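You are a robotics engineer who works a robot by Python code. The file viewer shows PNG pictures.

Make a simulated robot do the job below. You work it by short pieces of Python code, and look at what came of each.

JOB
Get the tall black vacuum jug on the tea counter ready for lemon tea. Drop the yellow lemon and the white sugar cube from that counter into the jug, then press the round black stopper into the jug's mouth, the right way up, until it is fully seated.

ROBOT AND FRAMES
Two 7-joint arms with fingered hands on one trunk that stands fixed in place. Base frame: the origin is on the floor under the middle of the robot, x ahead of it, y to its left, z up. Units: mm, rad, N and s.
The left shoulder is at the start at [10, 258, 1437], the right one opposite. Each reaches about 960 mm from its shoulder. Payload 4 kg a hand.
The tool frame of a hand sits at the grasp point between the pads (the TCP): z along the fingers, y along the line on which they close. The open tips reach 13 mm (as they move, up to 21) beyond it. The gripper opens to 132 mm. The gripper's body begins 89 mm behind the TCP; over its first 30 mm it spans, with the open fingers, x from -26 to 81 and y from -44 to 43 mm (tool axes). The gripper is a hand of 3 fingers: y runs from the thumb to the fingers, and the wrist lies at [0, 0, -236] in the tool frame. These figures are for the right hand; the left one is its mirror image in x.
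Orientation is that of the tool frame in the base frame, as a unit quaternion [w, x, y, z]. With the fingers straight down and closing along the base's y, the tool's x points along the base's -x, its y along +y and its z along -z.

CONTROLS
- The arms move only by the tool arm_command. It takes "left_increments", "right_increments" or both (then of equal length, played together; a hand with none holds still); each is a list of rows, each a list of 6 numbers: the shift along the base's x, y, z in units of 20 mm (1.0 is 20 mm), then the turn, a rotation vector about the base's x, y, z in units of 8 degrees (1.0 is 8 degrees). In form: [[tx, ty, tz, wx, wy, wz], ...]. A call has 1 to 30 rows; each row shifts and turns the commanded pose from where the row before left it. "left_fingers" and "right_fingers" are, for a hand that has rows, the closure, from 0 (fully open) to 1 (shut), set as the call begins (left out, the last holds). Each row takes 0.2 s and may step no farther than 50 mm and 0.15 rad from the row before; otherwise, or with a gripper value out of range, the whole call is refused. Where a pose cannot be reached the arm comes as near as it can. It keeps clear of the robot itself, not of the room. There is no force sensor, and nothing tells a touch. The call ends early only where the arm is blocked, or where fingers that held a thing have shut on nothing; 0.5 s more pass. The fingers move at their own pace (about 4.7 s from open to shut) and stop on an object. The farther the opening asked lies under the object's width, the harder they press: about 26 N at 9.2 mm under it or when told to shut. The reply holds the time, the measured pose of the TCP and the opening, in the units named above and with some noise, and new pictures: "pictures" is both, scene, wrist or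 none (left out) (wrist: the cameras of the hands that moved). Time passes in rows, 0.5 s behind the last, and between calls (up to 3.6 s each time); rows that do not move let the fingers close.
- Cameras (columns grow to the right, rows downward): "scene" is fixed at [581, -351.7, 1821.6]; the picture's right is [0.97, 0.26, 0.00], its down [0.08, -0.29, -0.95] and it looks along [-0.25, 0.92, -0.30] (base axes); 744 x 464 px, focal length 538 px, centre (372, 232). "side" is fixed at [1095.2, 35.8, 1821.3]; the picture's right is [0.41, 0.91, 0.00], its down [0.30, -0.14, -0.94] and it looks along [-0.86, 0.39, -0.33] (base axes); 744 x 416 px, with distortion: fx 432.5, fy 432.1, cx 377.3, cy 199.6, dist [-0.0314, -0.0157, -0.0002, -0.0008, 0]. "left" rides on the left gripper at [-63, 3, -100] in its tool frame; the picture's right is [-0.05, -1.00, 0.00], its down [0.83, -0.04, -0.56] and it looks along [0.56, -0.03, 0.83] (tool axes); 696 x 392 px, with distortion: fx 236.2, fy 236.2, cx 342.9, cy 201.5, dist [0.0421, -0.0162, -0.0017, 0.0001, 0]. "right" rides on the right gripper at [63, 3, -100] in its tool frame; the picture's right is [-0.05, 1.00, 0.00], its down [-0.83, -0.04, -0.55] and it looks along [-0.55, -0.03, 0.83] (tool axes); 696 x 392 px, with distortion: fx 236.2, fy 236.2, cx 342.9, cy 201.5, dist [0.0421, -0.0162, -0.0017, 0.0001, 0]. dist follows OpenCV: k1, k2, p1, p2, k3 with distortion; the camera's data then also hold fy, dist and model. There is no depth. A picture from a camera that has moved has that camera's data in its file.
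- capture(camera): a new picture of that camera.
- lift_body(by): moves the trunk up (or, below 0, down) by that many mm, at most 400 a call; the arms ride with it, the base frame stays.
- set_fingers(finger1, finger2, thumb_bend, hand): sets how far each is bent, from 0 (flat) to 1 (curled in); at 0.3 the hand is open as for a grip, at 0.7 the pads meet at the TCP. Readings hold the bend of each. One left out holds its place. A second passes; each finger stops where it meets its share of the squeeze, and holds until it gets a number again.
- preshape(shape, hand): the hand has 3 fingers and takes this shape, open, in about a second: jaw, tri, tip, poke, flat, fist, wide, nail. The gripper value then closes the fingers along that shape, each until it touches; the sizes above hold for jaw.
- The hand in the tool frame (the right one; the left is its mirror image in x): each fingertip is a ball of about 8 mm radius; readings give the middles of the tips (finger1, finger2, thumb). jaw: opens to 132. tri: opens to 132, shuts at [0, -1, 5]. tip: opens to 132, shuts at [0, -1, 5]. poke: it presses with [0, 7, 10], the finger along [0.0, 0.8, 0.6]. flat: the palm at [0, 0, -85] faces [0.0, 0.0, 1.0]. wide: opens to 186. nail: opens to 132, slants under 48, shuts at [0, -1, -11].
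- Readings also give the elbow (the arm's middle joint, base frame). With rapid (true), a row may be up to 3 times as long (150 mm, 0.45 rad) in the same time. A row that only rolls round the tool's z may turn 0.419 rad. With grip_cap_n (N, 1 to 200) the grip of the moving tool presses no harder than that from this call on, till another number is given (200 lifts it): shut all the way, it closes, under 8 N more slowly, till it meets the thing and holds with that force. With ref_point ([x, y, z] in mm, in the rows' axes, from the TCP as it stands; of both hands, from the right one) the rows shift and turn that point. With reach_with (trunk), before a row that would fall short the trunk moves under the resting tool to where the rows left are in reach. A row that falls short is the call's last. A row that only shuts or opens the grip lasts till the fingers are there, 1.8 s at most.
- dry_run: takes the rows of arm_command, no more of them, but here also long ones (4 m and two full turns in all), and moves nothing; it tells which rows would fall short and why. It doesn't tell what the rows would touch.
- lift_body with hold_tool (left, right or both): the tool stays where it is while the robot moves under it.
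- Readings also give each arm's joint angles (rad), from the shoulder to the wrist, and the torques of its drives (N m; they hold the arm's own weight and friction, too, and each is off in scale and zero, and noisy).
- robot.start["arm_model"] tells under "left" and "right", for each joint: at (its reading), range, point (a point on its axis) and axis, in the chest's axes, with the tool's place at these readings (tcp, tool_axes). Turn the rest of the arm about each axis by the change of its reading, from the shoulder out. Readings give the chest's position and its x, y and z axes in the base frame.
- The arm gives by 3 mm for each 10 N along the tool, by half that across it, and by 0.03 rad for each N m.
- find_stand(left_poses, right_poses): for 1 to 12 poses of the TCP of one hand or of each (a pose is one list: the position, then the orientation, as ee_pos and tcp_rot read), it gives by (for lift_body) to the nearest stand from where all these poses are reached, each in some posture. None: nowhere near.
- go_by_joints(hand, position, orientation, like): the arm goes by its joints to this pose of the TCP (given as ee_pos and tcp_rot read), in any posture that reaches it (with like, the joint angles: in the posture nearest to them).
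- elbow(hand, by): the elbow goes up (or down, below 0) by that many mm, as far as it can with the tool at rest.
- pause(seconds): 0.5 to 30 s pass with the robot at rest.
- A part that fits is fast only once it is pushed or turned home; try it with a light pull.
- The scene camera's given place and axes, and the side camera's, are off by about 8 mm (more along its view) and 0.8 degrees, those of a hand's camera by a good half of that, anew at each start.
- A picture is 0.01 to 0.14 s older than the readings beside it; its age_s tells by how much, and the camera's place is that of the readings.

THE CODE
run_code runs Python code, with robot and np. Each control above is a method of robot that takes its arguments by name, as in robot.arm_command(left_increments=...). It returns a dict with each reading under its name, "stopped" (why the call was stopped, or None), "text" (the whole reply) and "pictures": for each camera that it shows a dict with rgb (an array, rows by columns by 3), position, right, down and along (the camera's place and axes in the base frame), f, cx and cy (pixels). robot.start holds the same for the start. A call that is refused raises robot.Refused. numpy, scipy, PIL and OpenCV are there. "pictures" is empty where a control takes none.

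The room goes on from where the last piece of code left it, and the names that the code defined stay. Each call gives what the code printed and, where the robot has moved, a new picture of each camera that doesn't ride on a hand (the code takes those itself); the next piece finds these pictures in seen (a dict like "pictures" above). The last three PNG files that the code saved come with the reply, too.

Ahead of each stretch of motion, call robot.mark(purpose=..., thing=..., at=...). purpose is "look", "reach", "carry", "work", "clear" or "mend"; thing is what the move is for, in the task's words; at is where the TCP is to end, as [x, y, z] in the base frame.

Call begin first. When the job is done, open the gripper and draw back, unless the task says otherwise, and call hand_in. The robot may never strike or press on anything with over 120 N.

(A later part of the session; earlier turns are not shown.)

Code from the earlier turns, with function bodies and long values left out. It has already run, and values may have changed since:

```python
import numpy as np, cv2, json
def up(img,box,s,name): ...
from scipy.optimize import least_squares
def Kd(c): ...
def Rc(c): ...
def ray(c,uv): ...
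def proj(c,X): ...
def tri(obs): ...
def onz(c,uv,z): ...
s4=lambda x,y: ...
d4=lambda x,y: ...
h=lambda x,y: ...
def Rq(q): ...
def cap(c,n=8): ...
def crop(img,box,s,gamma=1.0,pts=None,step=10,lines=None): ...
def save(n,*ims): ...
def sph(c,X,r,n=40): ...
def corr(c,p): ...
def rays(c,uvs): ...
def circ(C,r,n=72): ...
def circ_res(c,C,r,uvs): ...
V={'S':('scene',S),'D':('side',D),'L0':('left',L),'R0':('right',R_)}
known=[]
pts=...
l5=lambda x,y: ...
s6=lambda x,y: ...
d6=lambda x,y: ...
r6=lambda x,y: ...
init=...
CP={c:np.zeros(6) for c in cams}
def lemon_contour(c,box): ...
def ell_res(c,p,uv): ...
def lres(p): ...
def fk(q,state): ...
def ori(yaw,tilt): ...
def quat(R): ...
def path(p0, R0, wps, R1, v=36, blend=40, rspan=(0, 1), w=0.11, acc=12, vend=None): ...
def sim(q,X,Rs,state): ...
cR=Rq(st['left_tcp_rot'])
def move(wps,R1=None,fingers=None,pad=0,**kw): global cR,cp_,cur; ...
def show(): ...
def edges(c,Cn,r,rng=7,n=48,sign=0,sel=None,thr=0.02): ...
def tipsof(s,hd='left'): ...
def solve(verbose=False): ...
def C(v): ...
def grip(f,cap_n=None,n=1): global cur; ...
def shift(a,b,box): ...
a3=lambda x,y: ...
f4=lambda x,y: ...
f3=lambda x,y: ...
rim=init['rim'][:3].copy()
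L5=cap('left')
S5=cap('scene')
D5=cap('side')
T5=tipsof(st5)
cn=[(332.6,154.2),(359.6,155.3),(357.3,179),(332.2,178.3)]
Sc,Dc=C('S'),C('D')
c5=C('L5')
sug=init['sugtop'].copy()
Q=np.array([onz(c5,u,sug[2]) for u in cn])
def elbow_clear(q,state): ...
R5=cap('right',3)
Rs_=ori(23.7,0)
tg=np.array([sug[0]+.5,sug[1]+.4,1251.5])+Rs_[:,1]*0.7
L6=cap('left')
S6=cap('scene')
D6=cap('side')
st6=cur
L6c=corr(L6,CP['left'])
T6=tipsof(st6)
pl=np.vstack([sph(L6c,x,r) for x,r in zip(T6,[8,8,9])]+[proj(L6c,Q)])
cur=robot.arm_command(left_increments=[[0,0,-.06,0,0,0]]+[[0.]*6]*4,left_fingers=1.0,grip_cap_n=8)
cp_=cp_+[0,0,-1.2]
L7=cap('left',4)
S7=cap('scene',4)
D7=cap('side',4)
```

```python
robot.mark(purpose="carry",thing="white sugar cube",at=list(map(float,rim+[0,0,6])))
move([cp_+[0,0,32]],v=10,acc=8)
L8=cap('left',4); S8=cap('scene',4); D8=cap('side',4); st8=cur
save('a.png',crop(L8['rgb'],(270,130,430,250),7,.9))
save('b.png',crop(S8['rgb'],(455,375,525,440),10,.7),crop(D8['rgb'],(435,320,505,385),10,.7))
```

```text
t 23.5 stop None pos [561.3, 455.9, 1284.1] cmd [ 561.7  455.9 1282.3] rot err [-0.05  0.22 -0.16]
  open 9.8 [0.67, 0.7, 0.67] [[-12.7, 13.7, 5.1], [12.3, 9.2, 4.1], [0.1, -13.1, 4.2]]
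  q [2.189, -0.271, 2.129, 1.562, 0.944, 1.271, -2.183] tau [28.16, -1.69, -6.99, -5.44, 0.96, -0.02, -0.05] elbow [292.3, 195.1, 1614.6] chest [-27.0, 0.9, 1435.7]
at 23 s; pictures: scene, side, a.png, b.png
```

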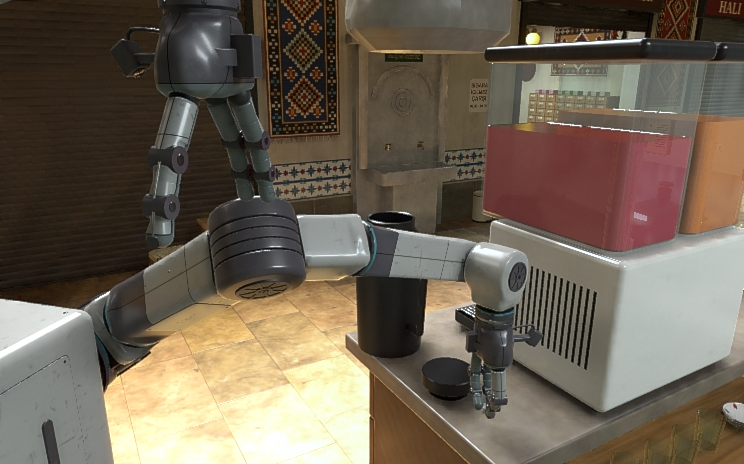

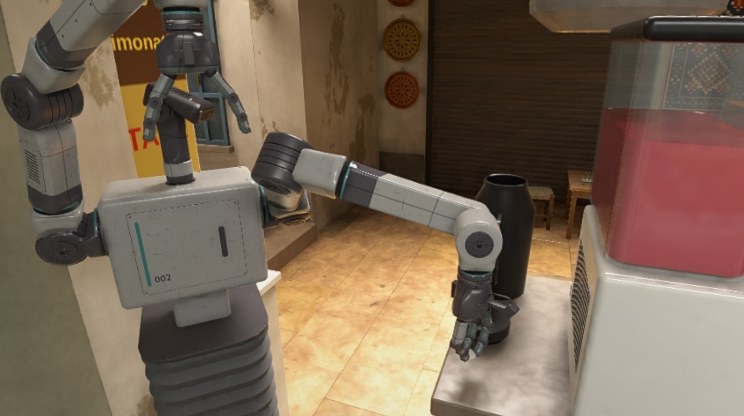

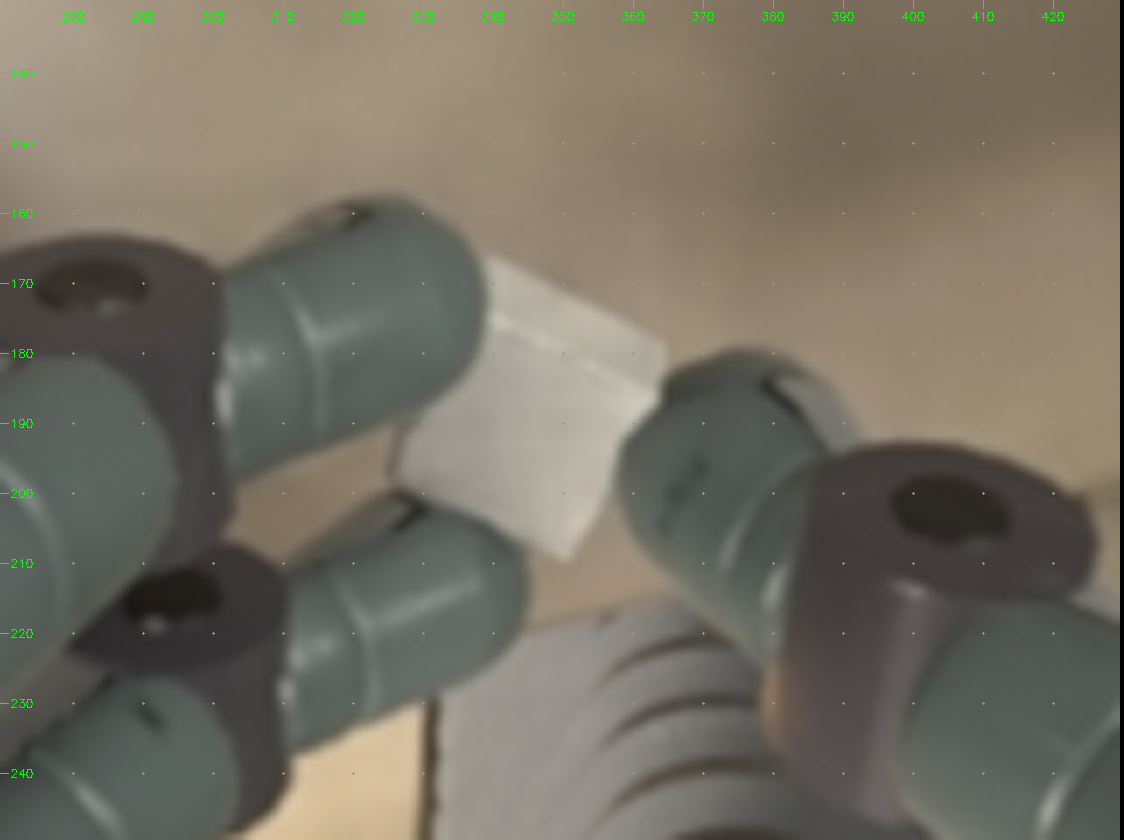

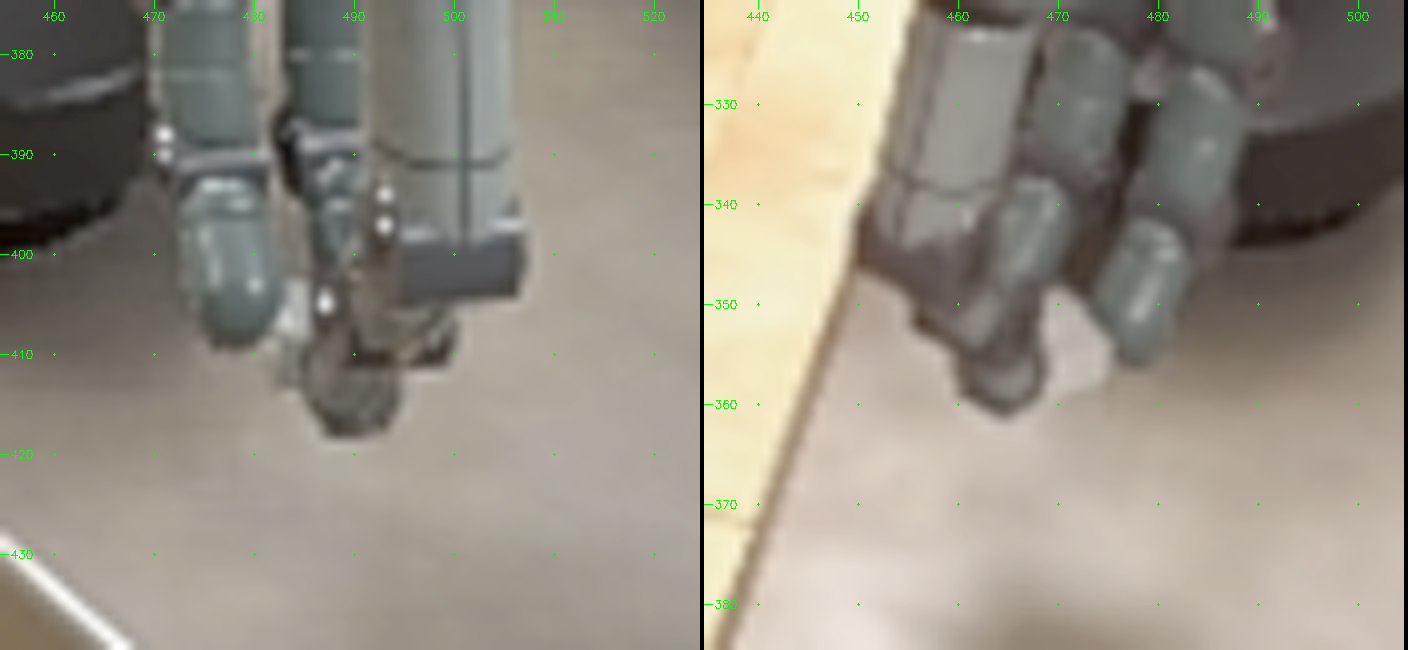

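```python
Rj=ori(15,0)
move([cp_+[0,0,85],[458,574,1570],[rim[0],rim[1],1575],rim+[0,0,7]],Rj,blend=[60,70,32],v=38)
L9=cap('left',4); S9=cap('scene',4); D9=cap('side',4); st9=cur
save('a.png',crop(L9['rgb'],(230,70,470,270),5,.7,proj(corr(L9,CP['left']),circ(rim,49.6,48))))
```

```text
t 27.6 stop None pos [335.1, 704.2, 1533.8] cmd [ 336.5  703.6 1531.2] rot err [-0.04  0.34  0.06]
  open 8.2 [0.67, 0.7, 0.68] [[-12.2, 14.3, 5.1], [12.6, 9.6, 4.0], [-0.1, -11.9, 3.9]]
  q [2.608, 0.194, 1.716, 1.21, 0.499, 1.646, -2.676] tau [16.7, -10.95, -4.16, -8.47, 0.95, -0.02, -0.02] elbow [182.2, 356.5, 1718.4] chest [-26.9, 2.7, 1436.9]
at 28 s; pictures: scene, side, a.png
```

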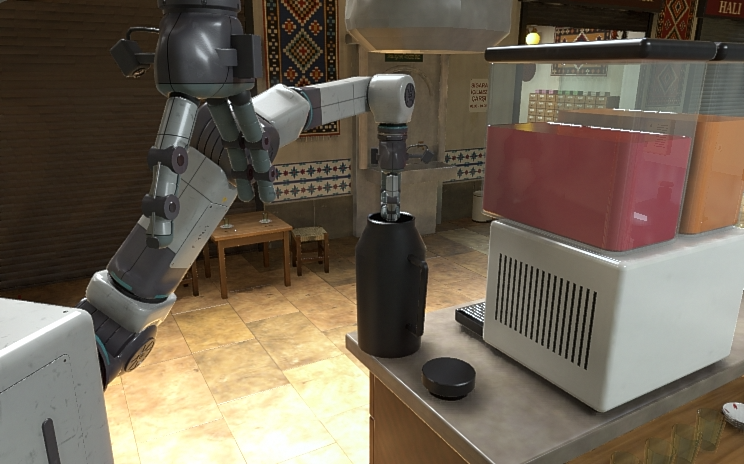

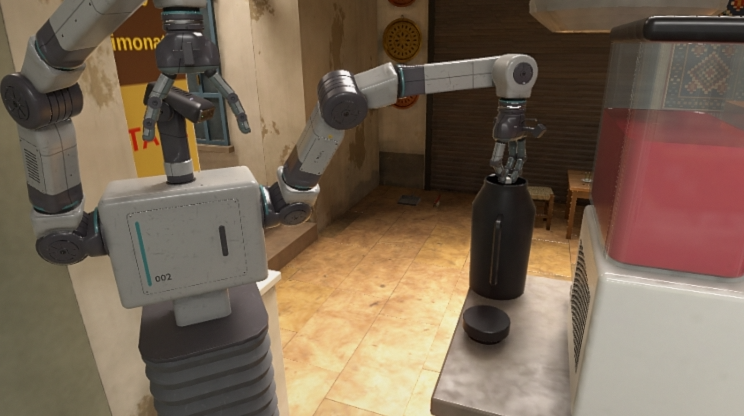

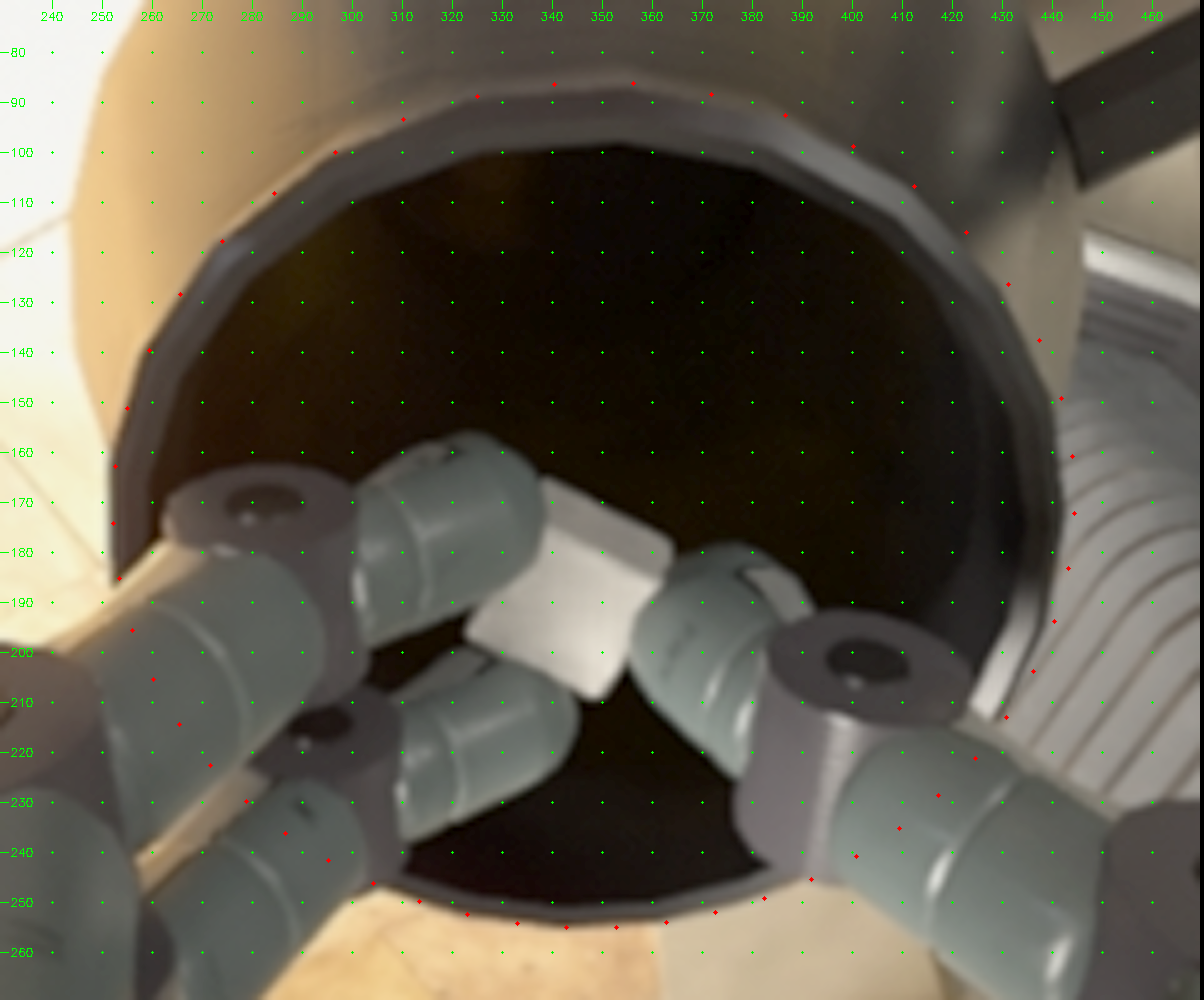

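```python
robot.mark(purpose="clear",thing="white sugar cube",at=list(map(float,cp_)))
grip(0.74)
L10=cap('left',12); S10=cap('scene',4); D10=cap('side',4); st10=cur
save('a.png',crop(L10['rgb'],(230,70,470,270),5,.45,step=0))
hd,_=tri([(Sc,(424.5,263)),(Dc,(498,221.5)),(C('L4'),(519,80))]); print('handle',hd,_)
stop=init['stop'][:3].copy(); Rp=ori(0,0)
wps=[cp_+[0,0,45],[470,562,1578],[stop[0]+4,stop[1]-4,1440],[stop[0],stop[1],1315]]
rows,X,Rs=path(cp_,cR,wps,Rp,blend=[30,70,60],rspan=(0,.55))
for i,(x,Rr,o) in enumerate(zip(X,Rs,sim(cur['left_joint angles'],X,Rs,cur))):
    pp=x+np.array([[26,84,-20],[26,80,-50],[48,40,-115],[26,44,-100]])@Rr.T
    print(x.round(),o[0].round(2),o[1].round(),'jug',np.linalg.norm(pp[:,:2]-rim[:2],axis=1).round(),'handle',np.linalg.norm(pp[:,:2]-hd[:2],axis=1).round())
print(robot.dry_run(left_increments=rows+[[0,0,-2.3,0,0,0]])['text'])
```

```text
t 29.1 stop None pos [335.2, 704.2, 1534.2] cmd [ 336.5  703.6 1531.2] rot err [0.07 0.36 0.06]
  open 32.4 [0.59, 0.6, 0.6] [[-12.1, 25.3, 6.2], [11.9, 24.7, 4.7], [0.0, -26.1, 3.3]]
  q [2.608, 0.194, 1.716, 1.208, 0.499, 1.646, -2.674] tau [16.12, -10.84, -4.08, -8.17, 0.99, 0.01, -0.04] elbow [182.2, 356.5, 1718.4] chest [-27.0, 2.9, 1436.9]
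handle [ 424.2  617.4 1464.4] [1.5, 2.0, 2.2]
[ 337.  704. 1531.] [ 2.6   0.2   1.72  1.21  0.5   1.64 -2.67] [ 182.  358. 1715.] jug [88. 84. 62. 51.] handle [209. 206. 183. 174.]
[ 337.  704. 1538.] [ 2.61  0.21  1.72  1.19  0.5   1.66 -2.67] [ 181.  360. 1715.] jug [88. 84. 62. 51.] handle [209. 206. 183. 174.]
[ 337.  703. 1557.] [ 2.61  0.22  1.71  1.12  0.5   1.71 -2.67] [ 178.  364. 1716.] jug [87. 83. 61. 50.] handle [208. 204. 182. 173.]
[ 353.  687. 1576.] [ 2.61  0.21  1.72  1.07  0.51  1.76 -2.66] [ 180.  360. 1716.] jug [66. 62. 41. 28.] handle [186. 182. 161. 151.]
[ 377.  661. 1577.] [ 2.59  0.16  1.75  1.09  0.52  1.76 -2.65] [ 188.  343. 1717.] jug [35. 31. 18.  8.] handle [150. 146. 126. 115.]
[ 401.  635. 1577.] [ 2.58  0.11  1.79  1.1   0.54  1.76 -2.64] [ 196.  328. 1716.] jug [30. 29. 38. 44.] handle [114. 110.  91.  79.]
[ 426.  609. 1577.] [ 2.56  0.07  1.83  1.1   0.56  1.77 -2.63] [ 203.  315. 1714.] jug [58. 59. 70. 80.] handle [79. 76. 56. 43.]
[ 450.  584. 1570.] [ 2.54  0.03  1.87  1.12  0.58  1.76 -2.62] [ 211.  301. 1710.] jug [ 91.  93. 104. 115.] handle [49. 45. 24.  9.]
[ 469.  565. 1547.] [ 2.51 -0.01  1.91  1.17  0.6   1.71 -2.62] [ 219.  286. 1706.] jug [119. 121. 130. 142.] handle [36. 33. 14. 20.]
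[ 479.  557. 1514.] [ 2.49 -0.04  1.95  1.26  0.61  1.63 -2.63] [ 226.  274. 1702.] jug [132. 134. 143. 155.] handle [37. 35. 22. 33.]
[ 484.  554. 1479.] [ 2.47 -0.07  1.98  1.34  0.63  1.55 -2.64] [ 232.  266. 1697.] jug [138. 140. 148. 161.] handle [39. 38. 26. 39.]
[ 487.  552. 1443.] [ 2.45 -0.08  2.01  1.42  0.65  1.47 -2.66] [ 239.  261. 1691.] jug [141. 143. 151. 164.] handle [41. 40. 29. 42.]
[ 488.  552. 1408.] [ 2.43 -0.08  2.04  1.49  0.67  1.39 -2.67] [ 245.  259. 1685.] jug [143. 145. 152. 165.] handle [42. 41. 30. 44.]
[ 488.  553. 1372.] [ 2.4  -0.08  2.07  1.55  0.7   1.32 -2.69] [ 252.  259. 1678.] jug [142. 144. 151. 164.] handle [42. 40. 29. 43.]
[ 487.  554. 1341.] [ 2.38 -0.08  2.1   1.59  0.72  1.25 -2.71] [ 258.  261. 1672.] jug [140. 142. 150. 163.] handle [42. 40. 28. 41.]
[ 486.  554. 1322.] [ 2.36 -0.07  2.11  1.61  0.74  1.21 -2.72] [ 262.  263. 1668.] jug [140. 142. 149. 162.] handle [41. 40. 27. 41.]
[ 486.  555. 1315.] [ 2.35 -0.07  2.12  1.62  0.74  1.2  -2.73] [ 264.  264. 1666.] jug [139. 141. 149. 162.] handle [41. 39. 27. 40.]
every row is in reach
left fingertips at the last pose, as now bent (base frame): [[497.0, 579.0, 1265.0], [473.0, 579.0, 1266.0], [485.0, 528.0, 1267.0]]
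at 29 s; pictures: scene, side, a.png
```

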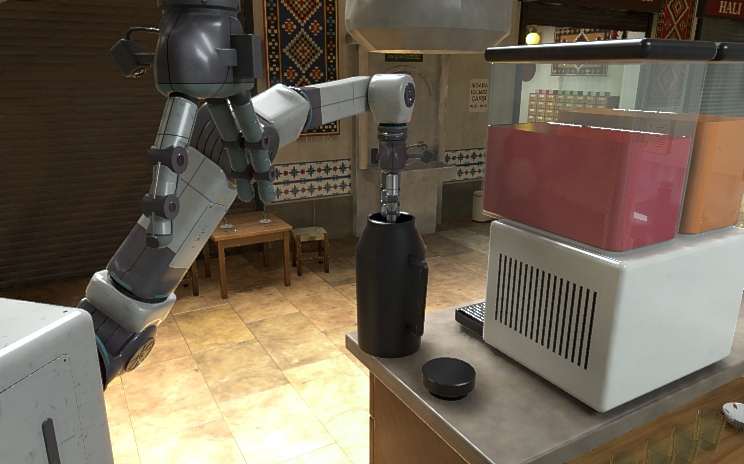

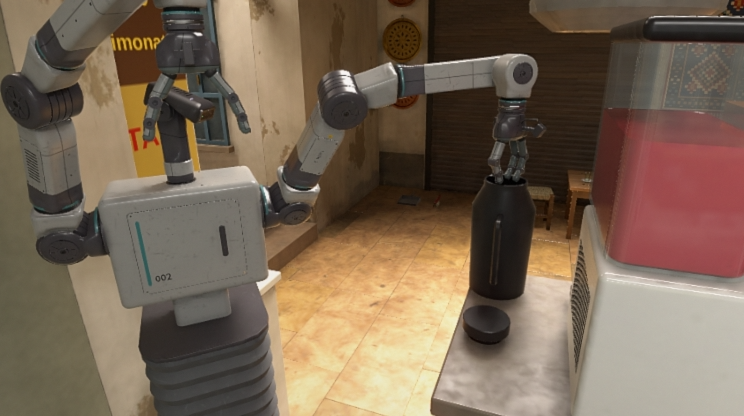

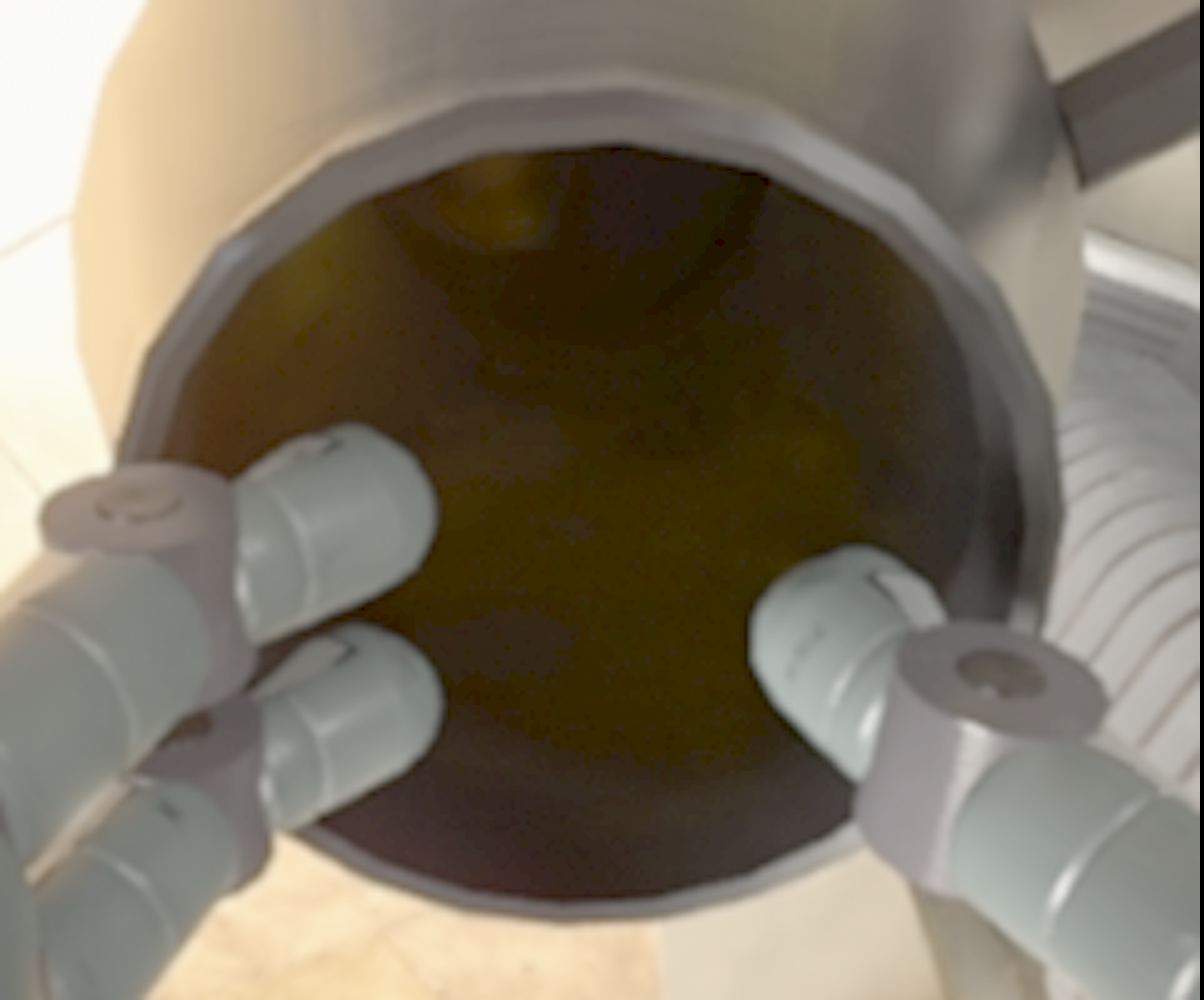

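```python
robot.mark(purpose="reach",thing="round black stopper",at=[float(stop[0]),float(stop[1]),1272.])
move([cp_+[0,0,45],[474,558,1578],[stop[0]+4,stop[1]-4,1440],[stop[0],stop[1],1312]],Rp,fingers=0.06,blend=[28,70,60],rspan=(0,.55),acc=15,v=34)
L11=cap('left'); S11=cap('scene'); D11=cap('side'); st11=cur
c11=corr(L11,CP['left']); T11=tipsof(st11)
e11=edges(c11,stop,49.2,rng=5,sign=1)
save('a.png',crop(L11['rgb'],(150,20,550,320),3,.6,np.vstack([proj(c11,circ(stop,49.1,48))]),step=50))
save('b.png',crop(S11['rgb'],(390,230,510,410),5,.6),crop(D11['rgb'],(435,190,555,360),5,.6))
```

```text
t 32.8 stop None pos [484.7, 553.6, 1313.7] cmd [ 485.7  554.6 1312. ] rot err [ 0.11  0.34 -0.11]
  open 123.0 [0.33, 0.32, 0.33] [[-12.0, 70.9, 4.8], [12.0, 70.1, 4.4], [0.2, -71.7, 4.3]]
  q [2.361, -0.075, 2.121, 1.634, 0.735, 1.194, -2.731] tau [24.57, -5.14, -5.7, -6.86, 1.0, -0.06, -0.07] elbow [262.5, 259.1, 1666.3] chest [-27.4, 2.7, 1437.4]
at 33 s; pictures: scene, side, a.png, b.png
```

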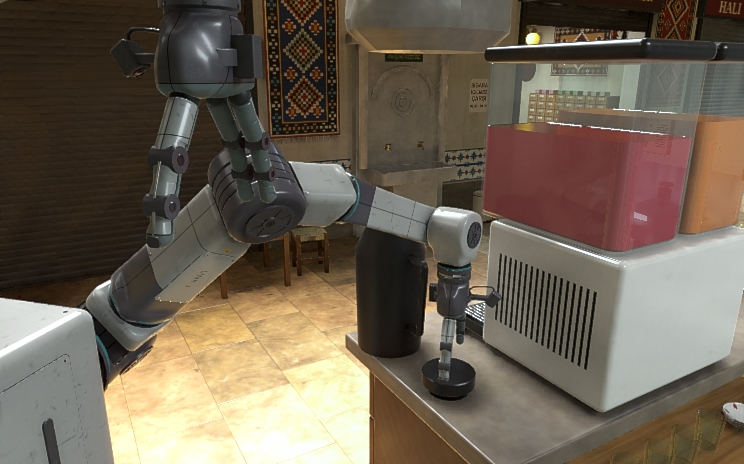

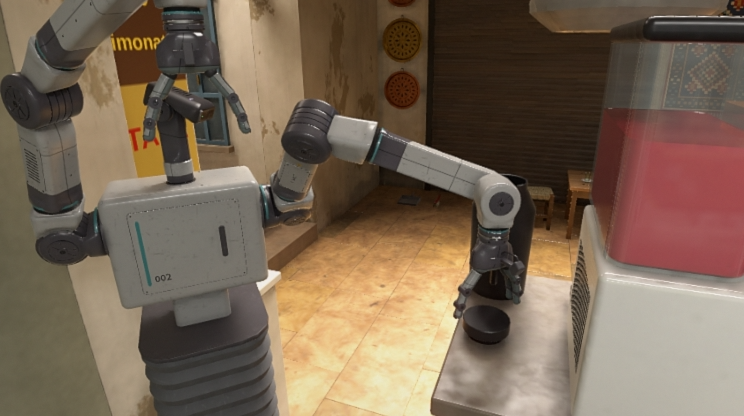

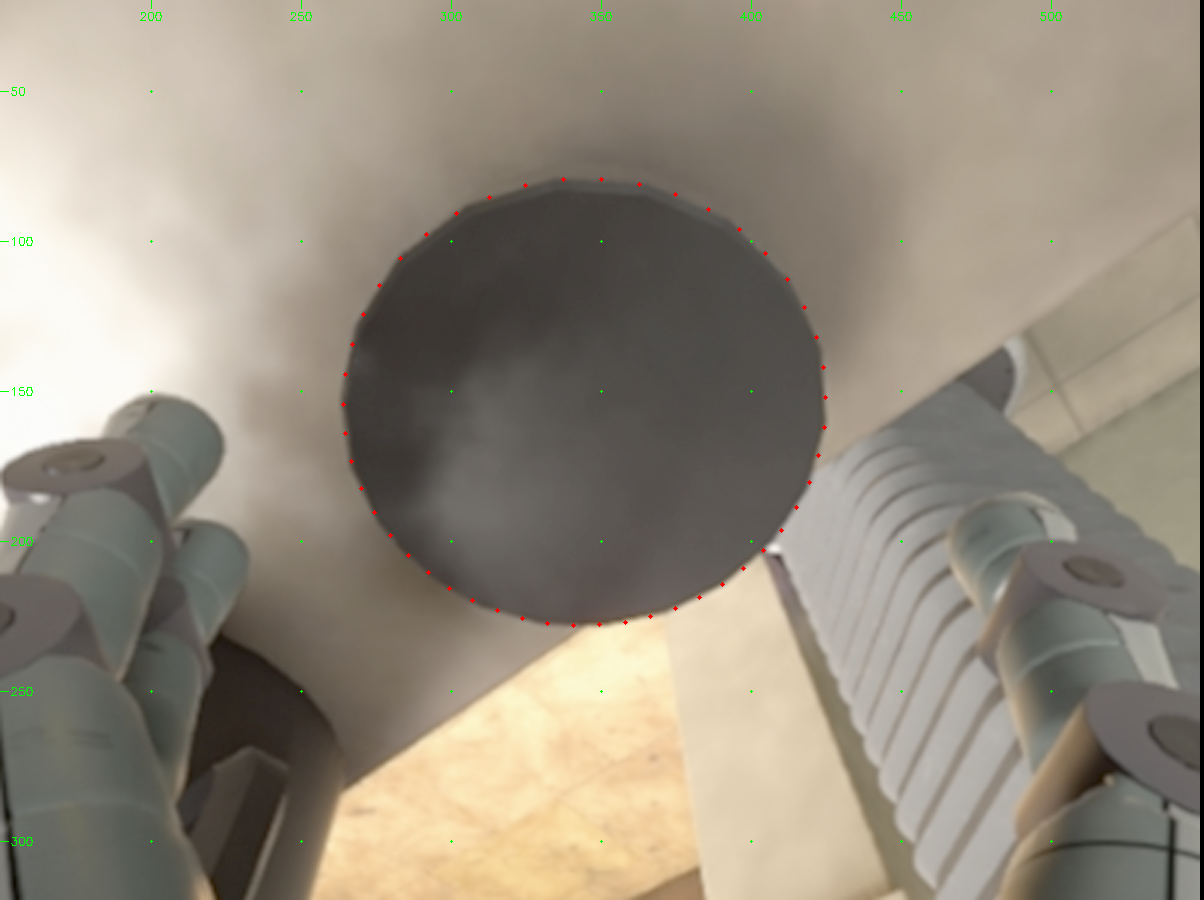

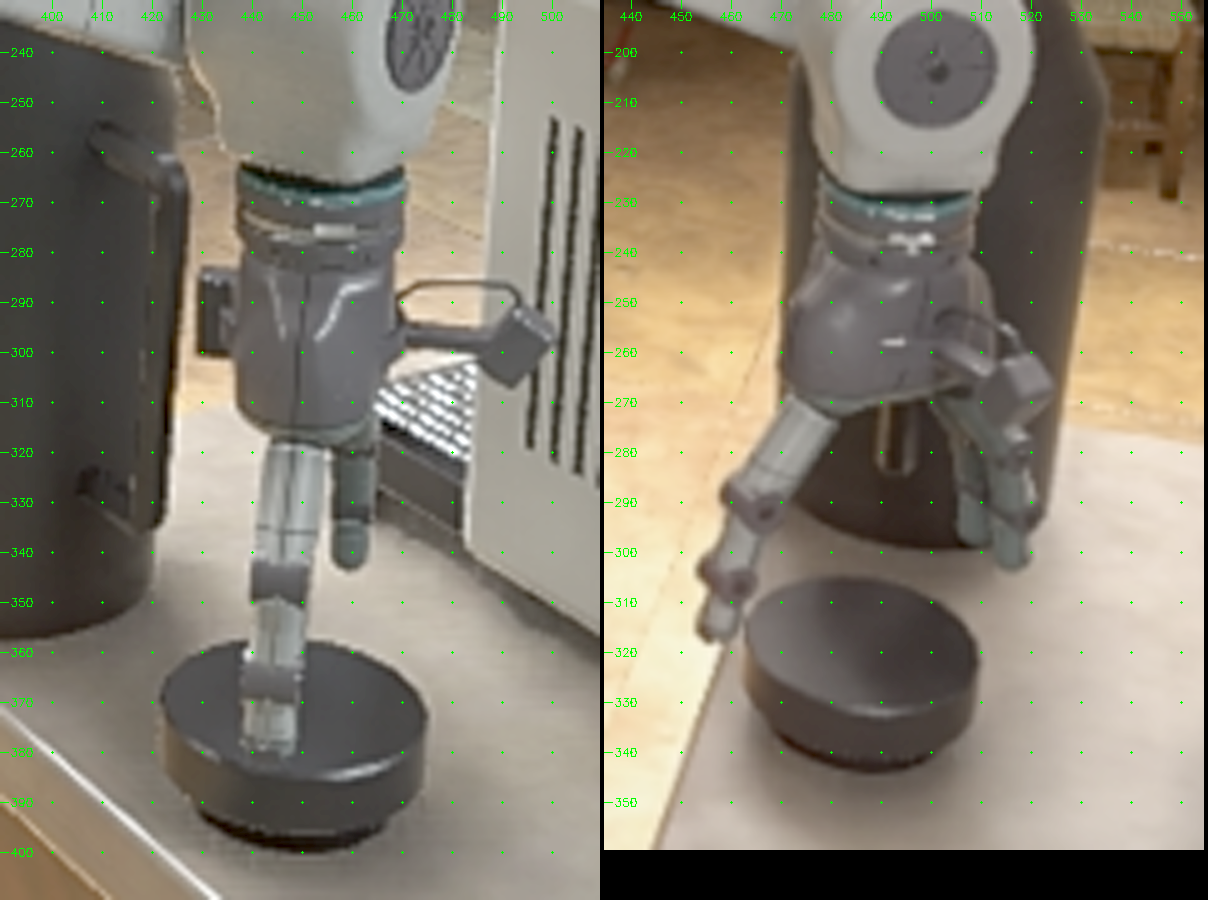

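```python
move([[stop[0]+.7,stop[1]+.5,1270]],v=16,acc=10)
grip(1.0,200)
L12=cap('left'); S12=cap('scene'); D12=cap('side'); st12=cur
c12=corr(L12,CP['left']); T12=tipsof(st12); print(T12)
save('a.png',crop(L12['rgb'],(150,20,550,320),3,.6,np.vstack([proj(c12,circ(stop,49.1,48))]),step=50))
save('b.png',crop(S12['rgb'],(405,320,495,410),8,.6),crop(D12['rgb'],(445,275,535,365),8,.6))
```

```text
t 34.1 stop None pos [486.3, 554.3, 1271.7] cmd [ 486.4  555.1 1270. ] rot err [ 0.11  0.34 -0.11]
  open 123.0 [0.33, 0.32, 0.33] [[-12.0, 70.9, 4.8], [12.0, 70.1, 4.4], [0.2, -71.7, 4.3]]
  q [2.316, -0.051, 2.164, 1.66, 0.77, 1.112, -2.749] tau [24.93, -4.99, -5.62, -6.29, 0.89, -0.05, -0.07] elbow [272.9, 267.1, 1653.3] chest [-27.5, 2.4, 1437.4]
t 36.2 stop None pos [485.8, 554.1, 1271.8] cmd [ 486.4  555.1 1270. ] rot err [ 0.11  0.34 -0.11]
  open 87.7 [0.44, 0.44, 0.43] [[-12.5, 51.7, 5.1], [12.4, 51.8, 4.5], [0.4, -56.2, 4.0]]
  q [2.318, -0.051, 2.164, 1.662, 0.77, 1.11, -2.749] tau [24.01, -5.18, -5.87, -6.64, 0.91, -0.07, -0.04] elbow [269.4, 267.9, 1656.4] chest [-27.6, 2.4, 1437.4]
[[ 498.3728696   605.78509896 1266.72816649]
 [ 473.47716695  605.93354503 1267.47780204]
 [ 485.2632803   497.9090463  1267.69041921]]
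at 36 s; pictures: scene, side, a.png, b.png
```

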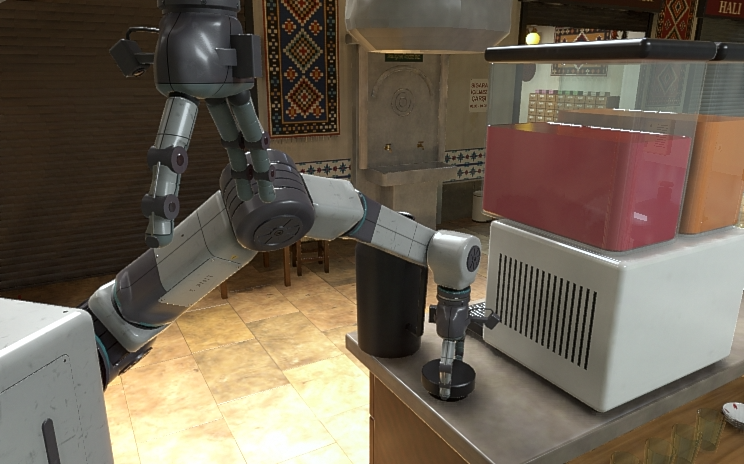

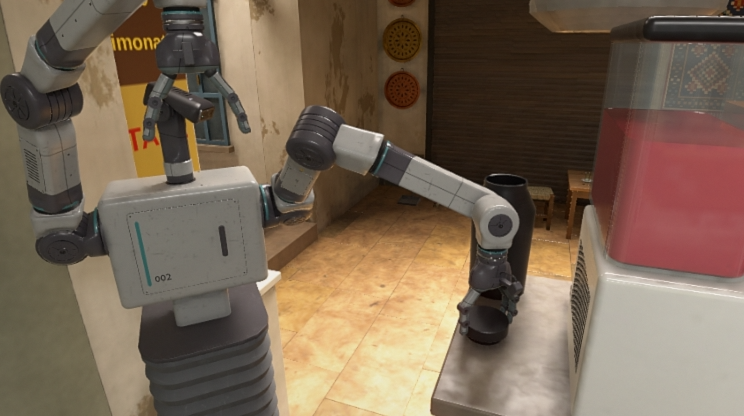

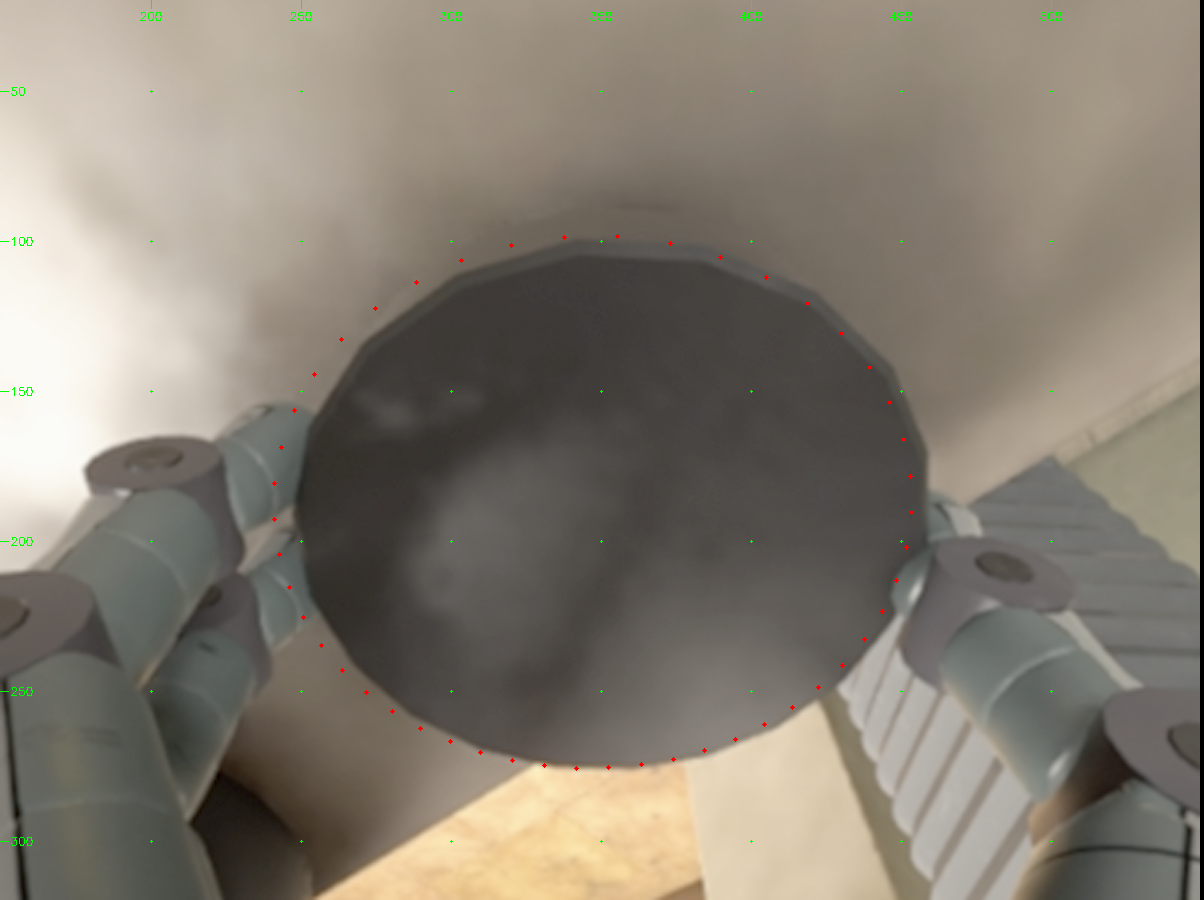

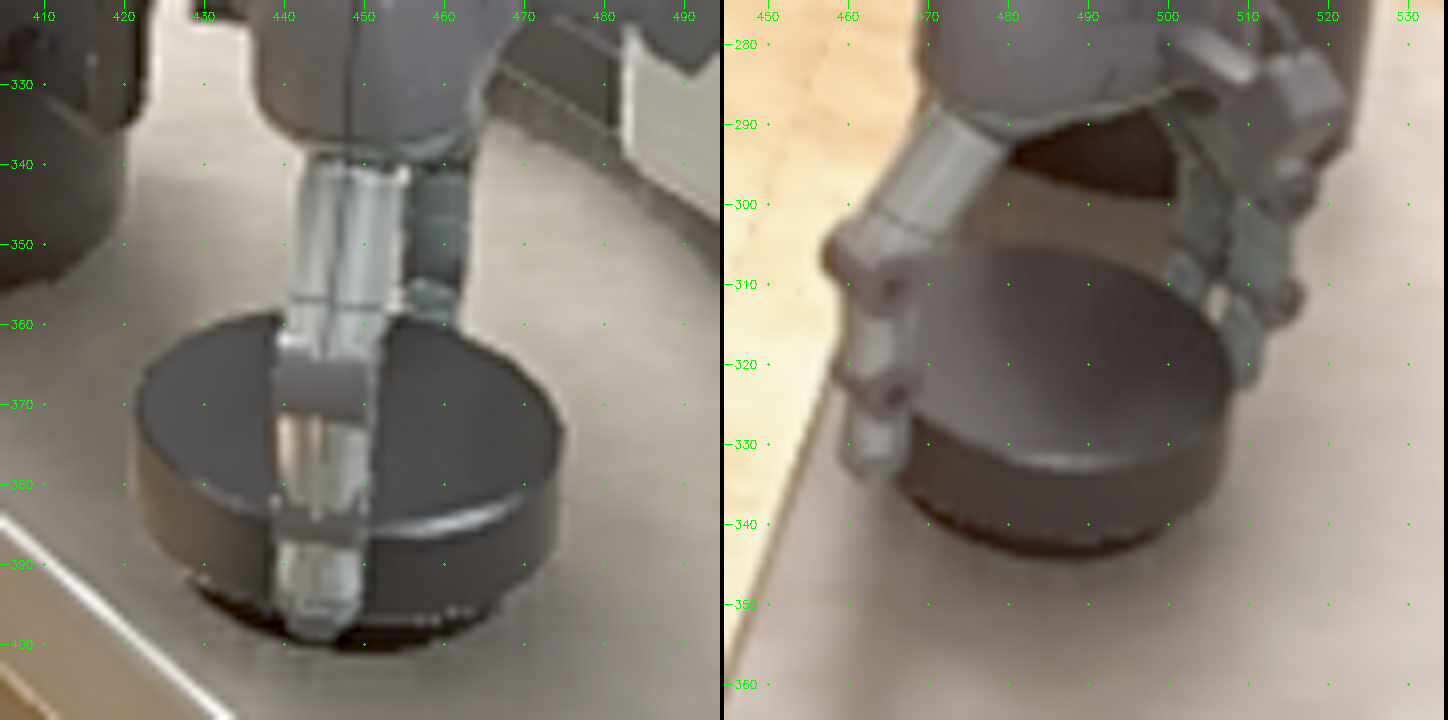

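```python
def fit_top(c,guess,r=49.1,rng=6,sel=None):
    e=edges(c,guess,r,rng=rng,sign=1,n=72,sel=sel)
    s=least_squares(lambda p:circ_res(c,guess+p,r,e),np.zeros(3)+.1,loss='soft_l1',diff_step=None)
    return guess+s.x,e,np.std(s.fun)
top12,e12,sd=fit_top(c12,stop+[0,-3,0],sel=lambda a,p:not(150<p[1]<232 and (p[0]<300 or p[1]>180)))
off=Rq(st12['left_tcp_rot']).T@(top12-st12['left_ee_pos']); print(top12,sd,'offset in tool',off)
ow=Rj@off; tgt=np.array([rim[0]-ow[0]+1.0,rim[1]-ow[1]+0.0,1564.]); print(tgt)
robot.mark(purpose="carry",thing="round black stopper",at=[float(tgt[0]),float(tgt[1]),1554.])
move([cp_+[4,-4,150],[474,562,1600],[tgt[0],tgt[1],1600],tgt],Rj,blend=[60,75,30],rspan=(.5,.95),v=38)
L13=cap('left'); S13=cap('scene',12); D13=cap('side',12); st13=cur
c13=corr(L13,CP['left']); T13=tipsof(st13)
top13=np.array(st13['left_ee_pos'])+Rq(st13['left_tcp_rot'])@off; print('top',top13,rim)
save('a.png',crop(L13['rgb'],(150,20,550,320),3,.6,np.vstack([proj(c13,circ(top13,49.1,48)),proj(c13,circ(rim,49.6,48))]),step=50))
save('b.png',crop(S13['rgb'],(355,160,430,235),10,.55,step=0),crop(D13['rgb'],(470,125,545,200),10,.55,step=0))
ov=lambda c:np.vstack([proj(c,circ(top13,49.1,36)),proj(c,circ(top13-[0,0,24],49.1,36)),proj(c,circ(rim,49.6,36))])
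save('c.png',crop(S13['rgb'],(355,160,430,235),10,.55,ov(Sc)),crop(D13['rgb'],(470,125,545,200),10,.55,ov(Dc)))
```

```text
[ 485.36886273  551.57032543 1278.28258222] 0.7203129709049068 offset in tool [ 0.46499257 -2.51760318 -6.48494111]
[ 337.32141655  706.11662207 1564.        ]
t 40.1 stop None pos [336.2, 705.4, 1566.4] cmd [ 337.3  706.1 1564. ] rot err [-0.24  0.08 -0.18]
  open 87.0 [0.44, 0.44, 0.43] [[-12.5, 51.7, 5.1], [12.4, 51.8, 4.5], [0.4, -56.2, 4.0]]
  q [2.615, 0.237, 1.688, 1.075, 0.503, 1.745, -2.658] tau [16.66, -11.42, -3.89, -8.08, 1.05, -0.04, -0.05] elbow [178.3, 368.6, 1715.1] chest [-27.1, 3.0, 1436.0]
top [ 336.4038846   702.87461224 1572.89537164] [ 336.52387187  703.56445521 1524.17826751]
at 40 s; pictures: scene, side, a.png, b.png, c.png
```

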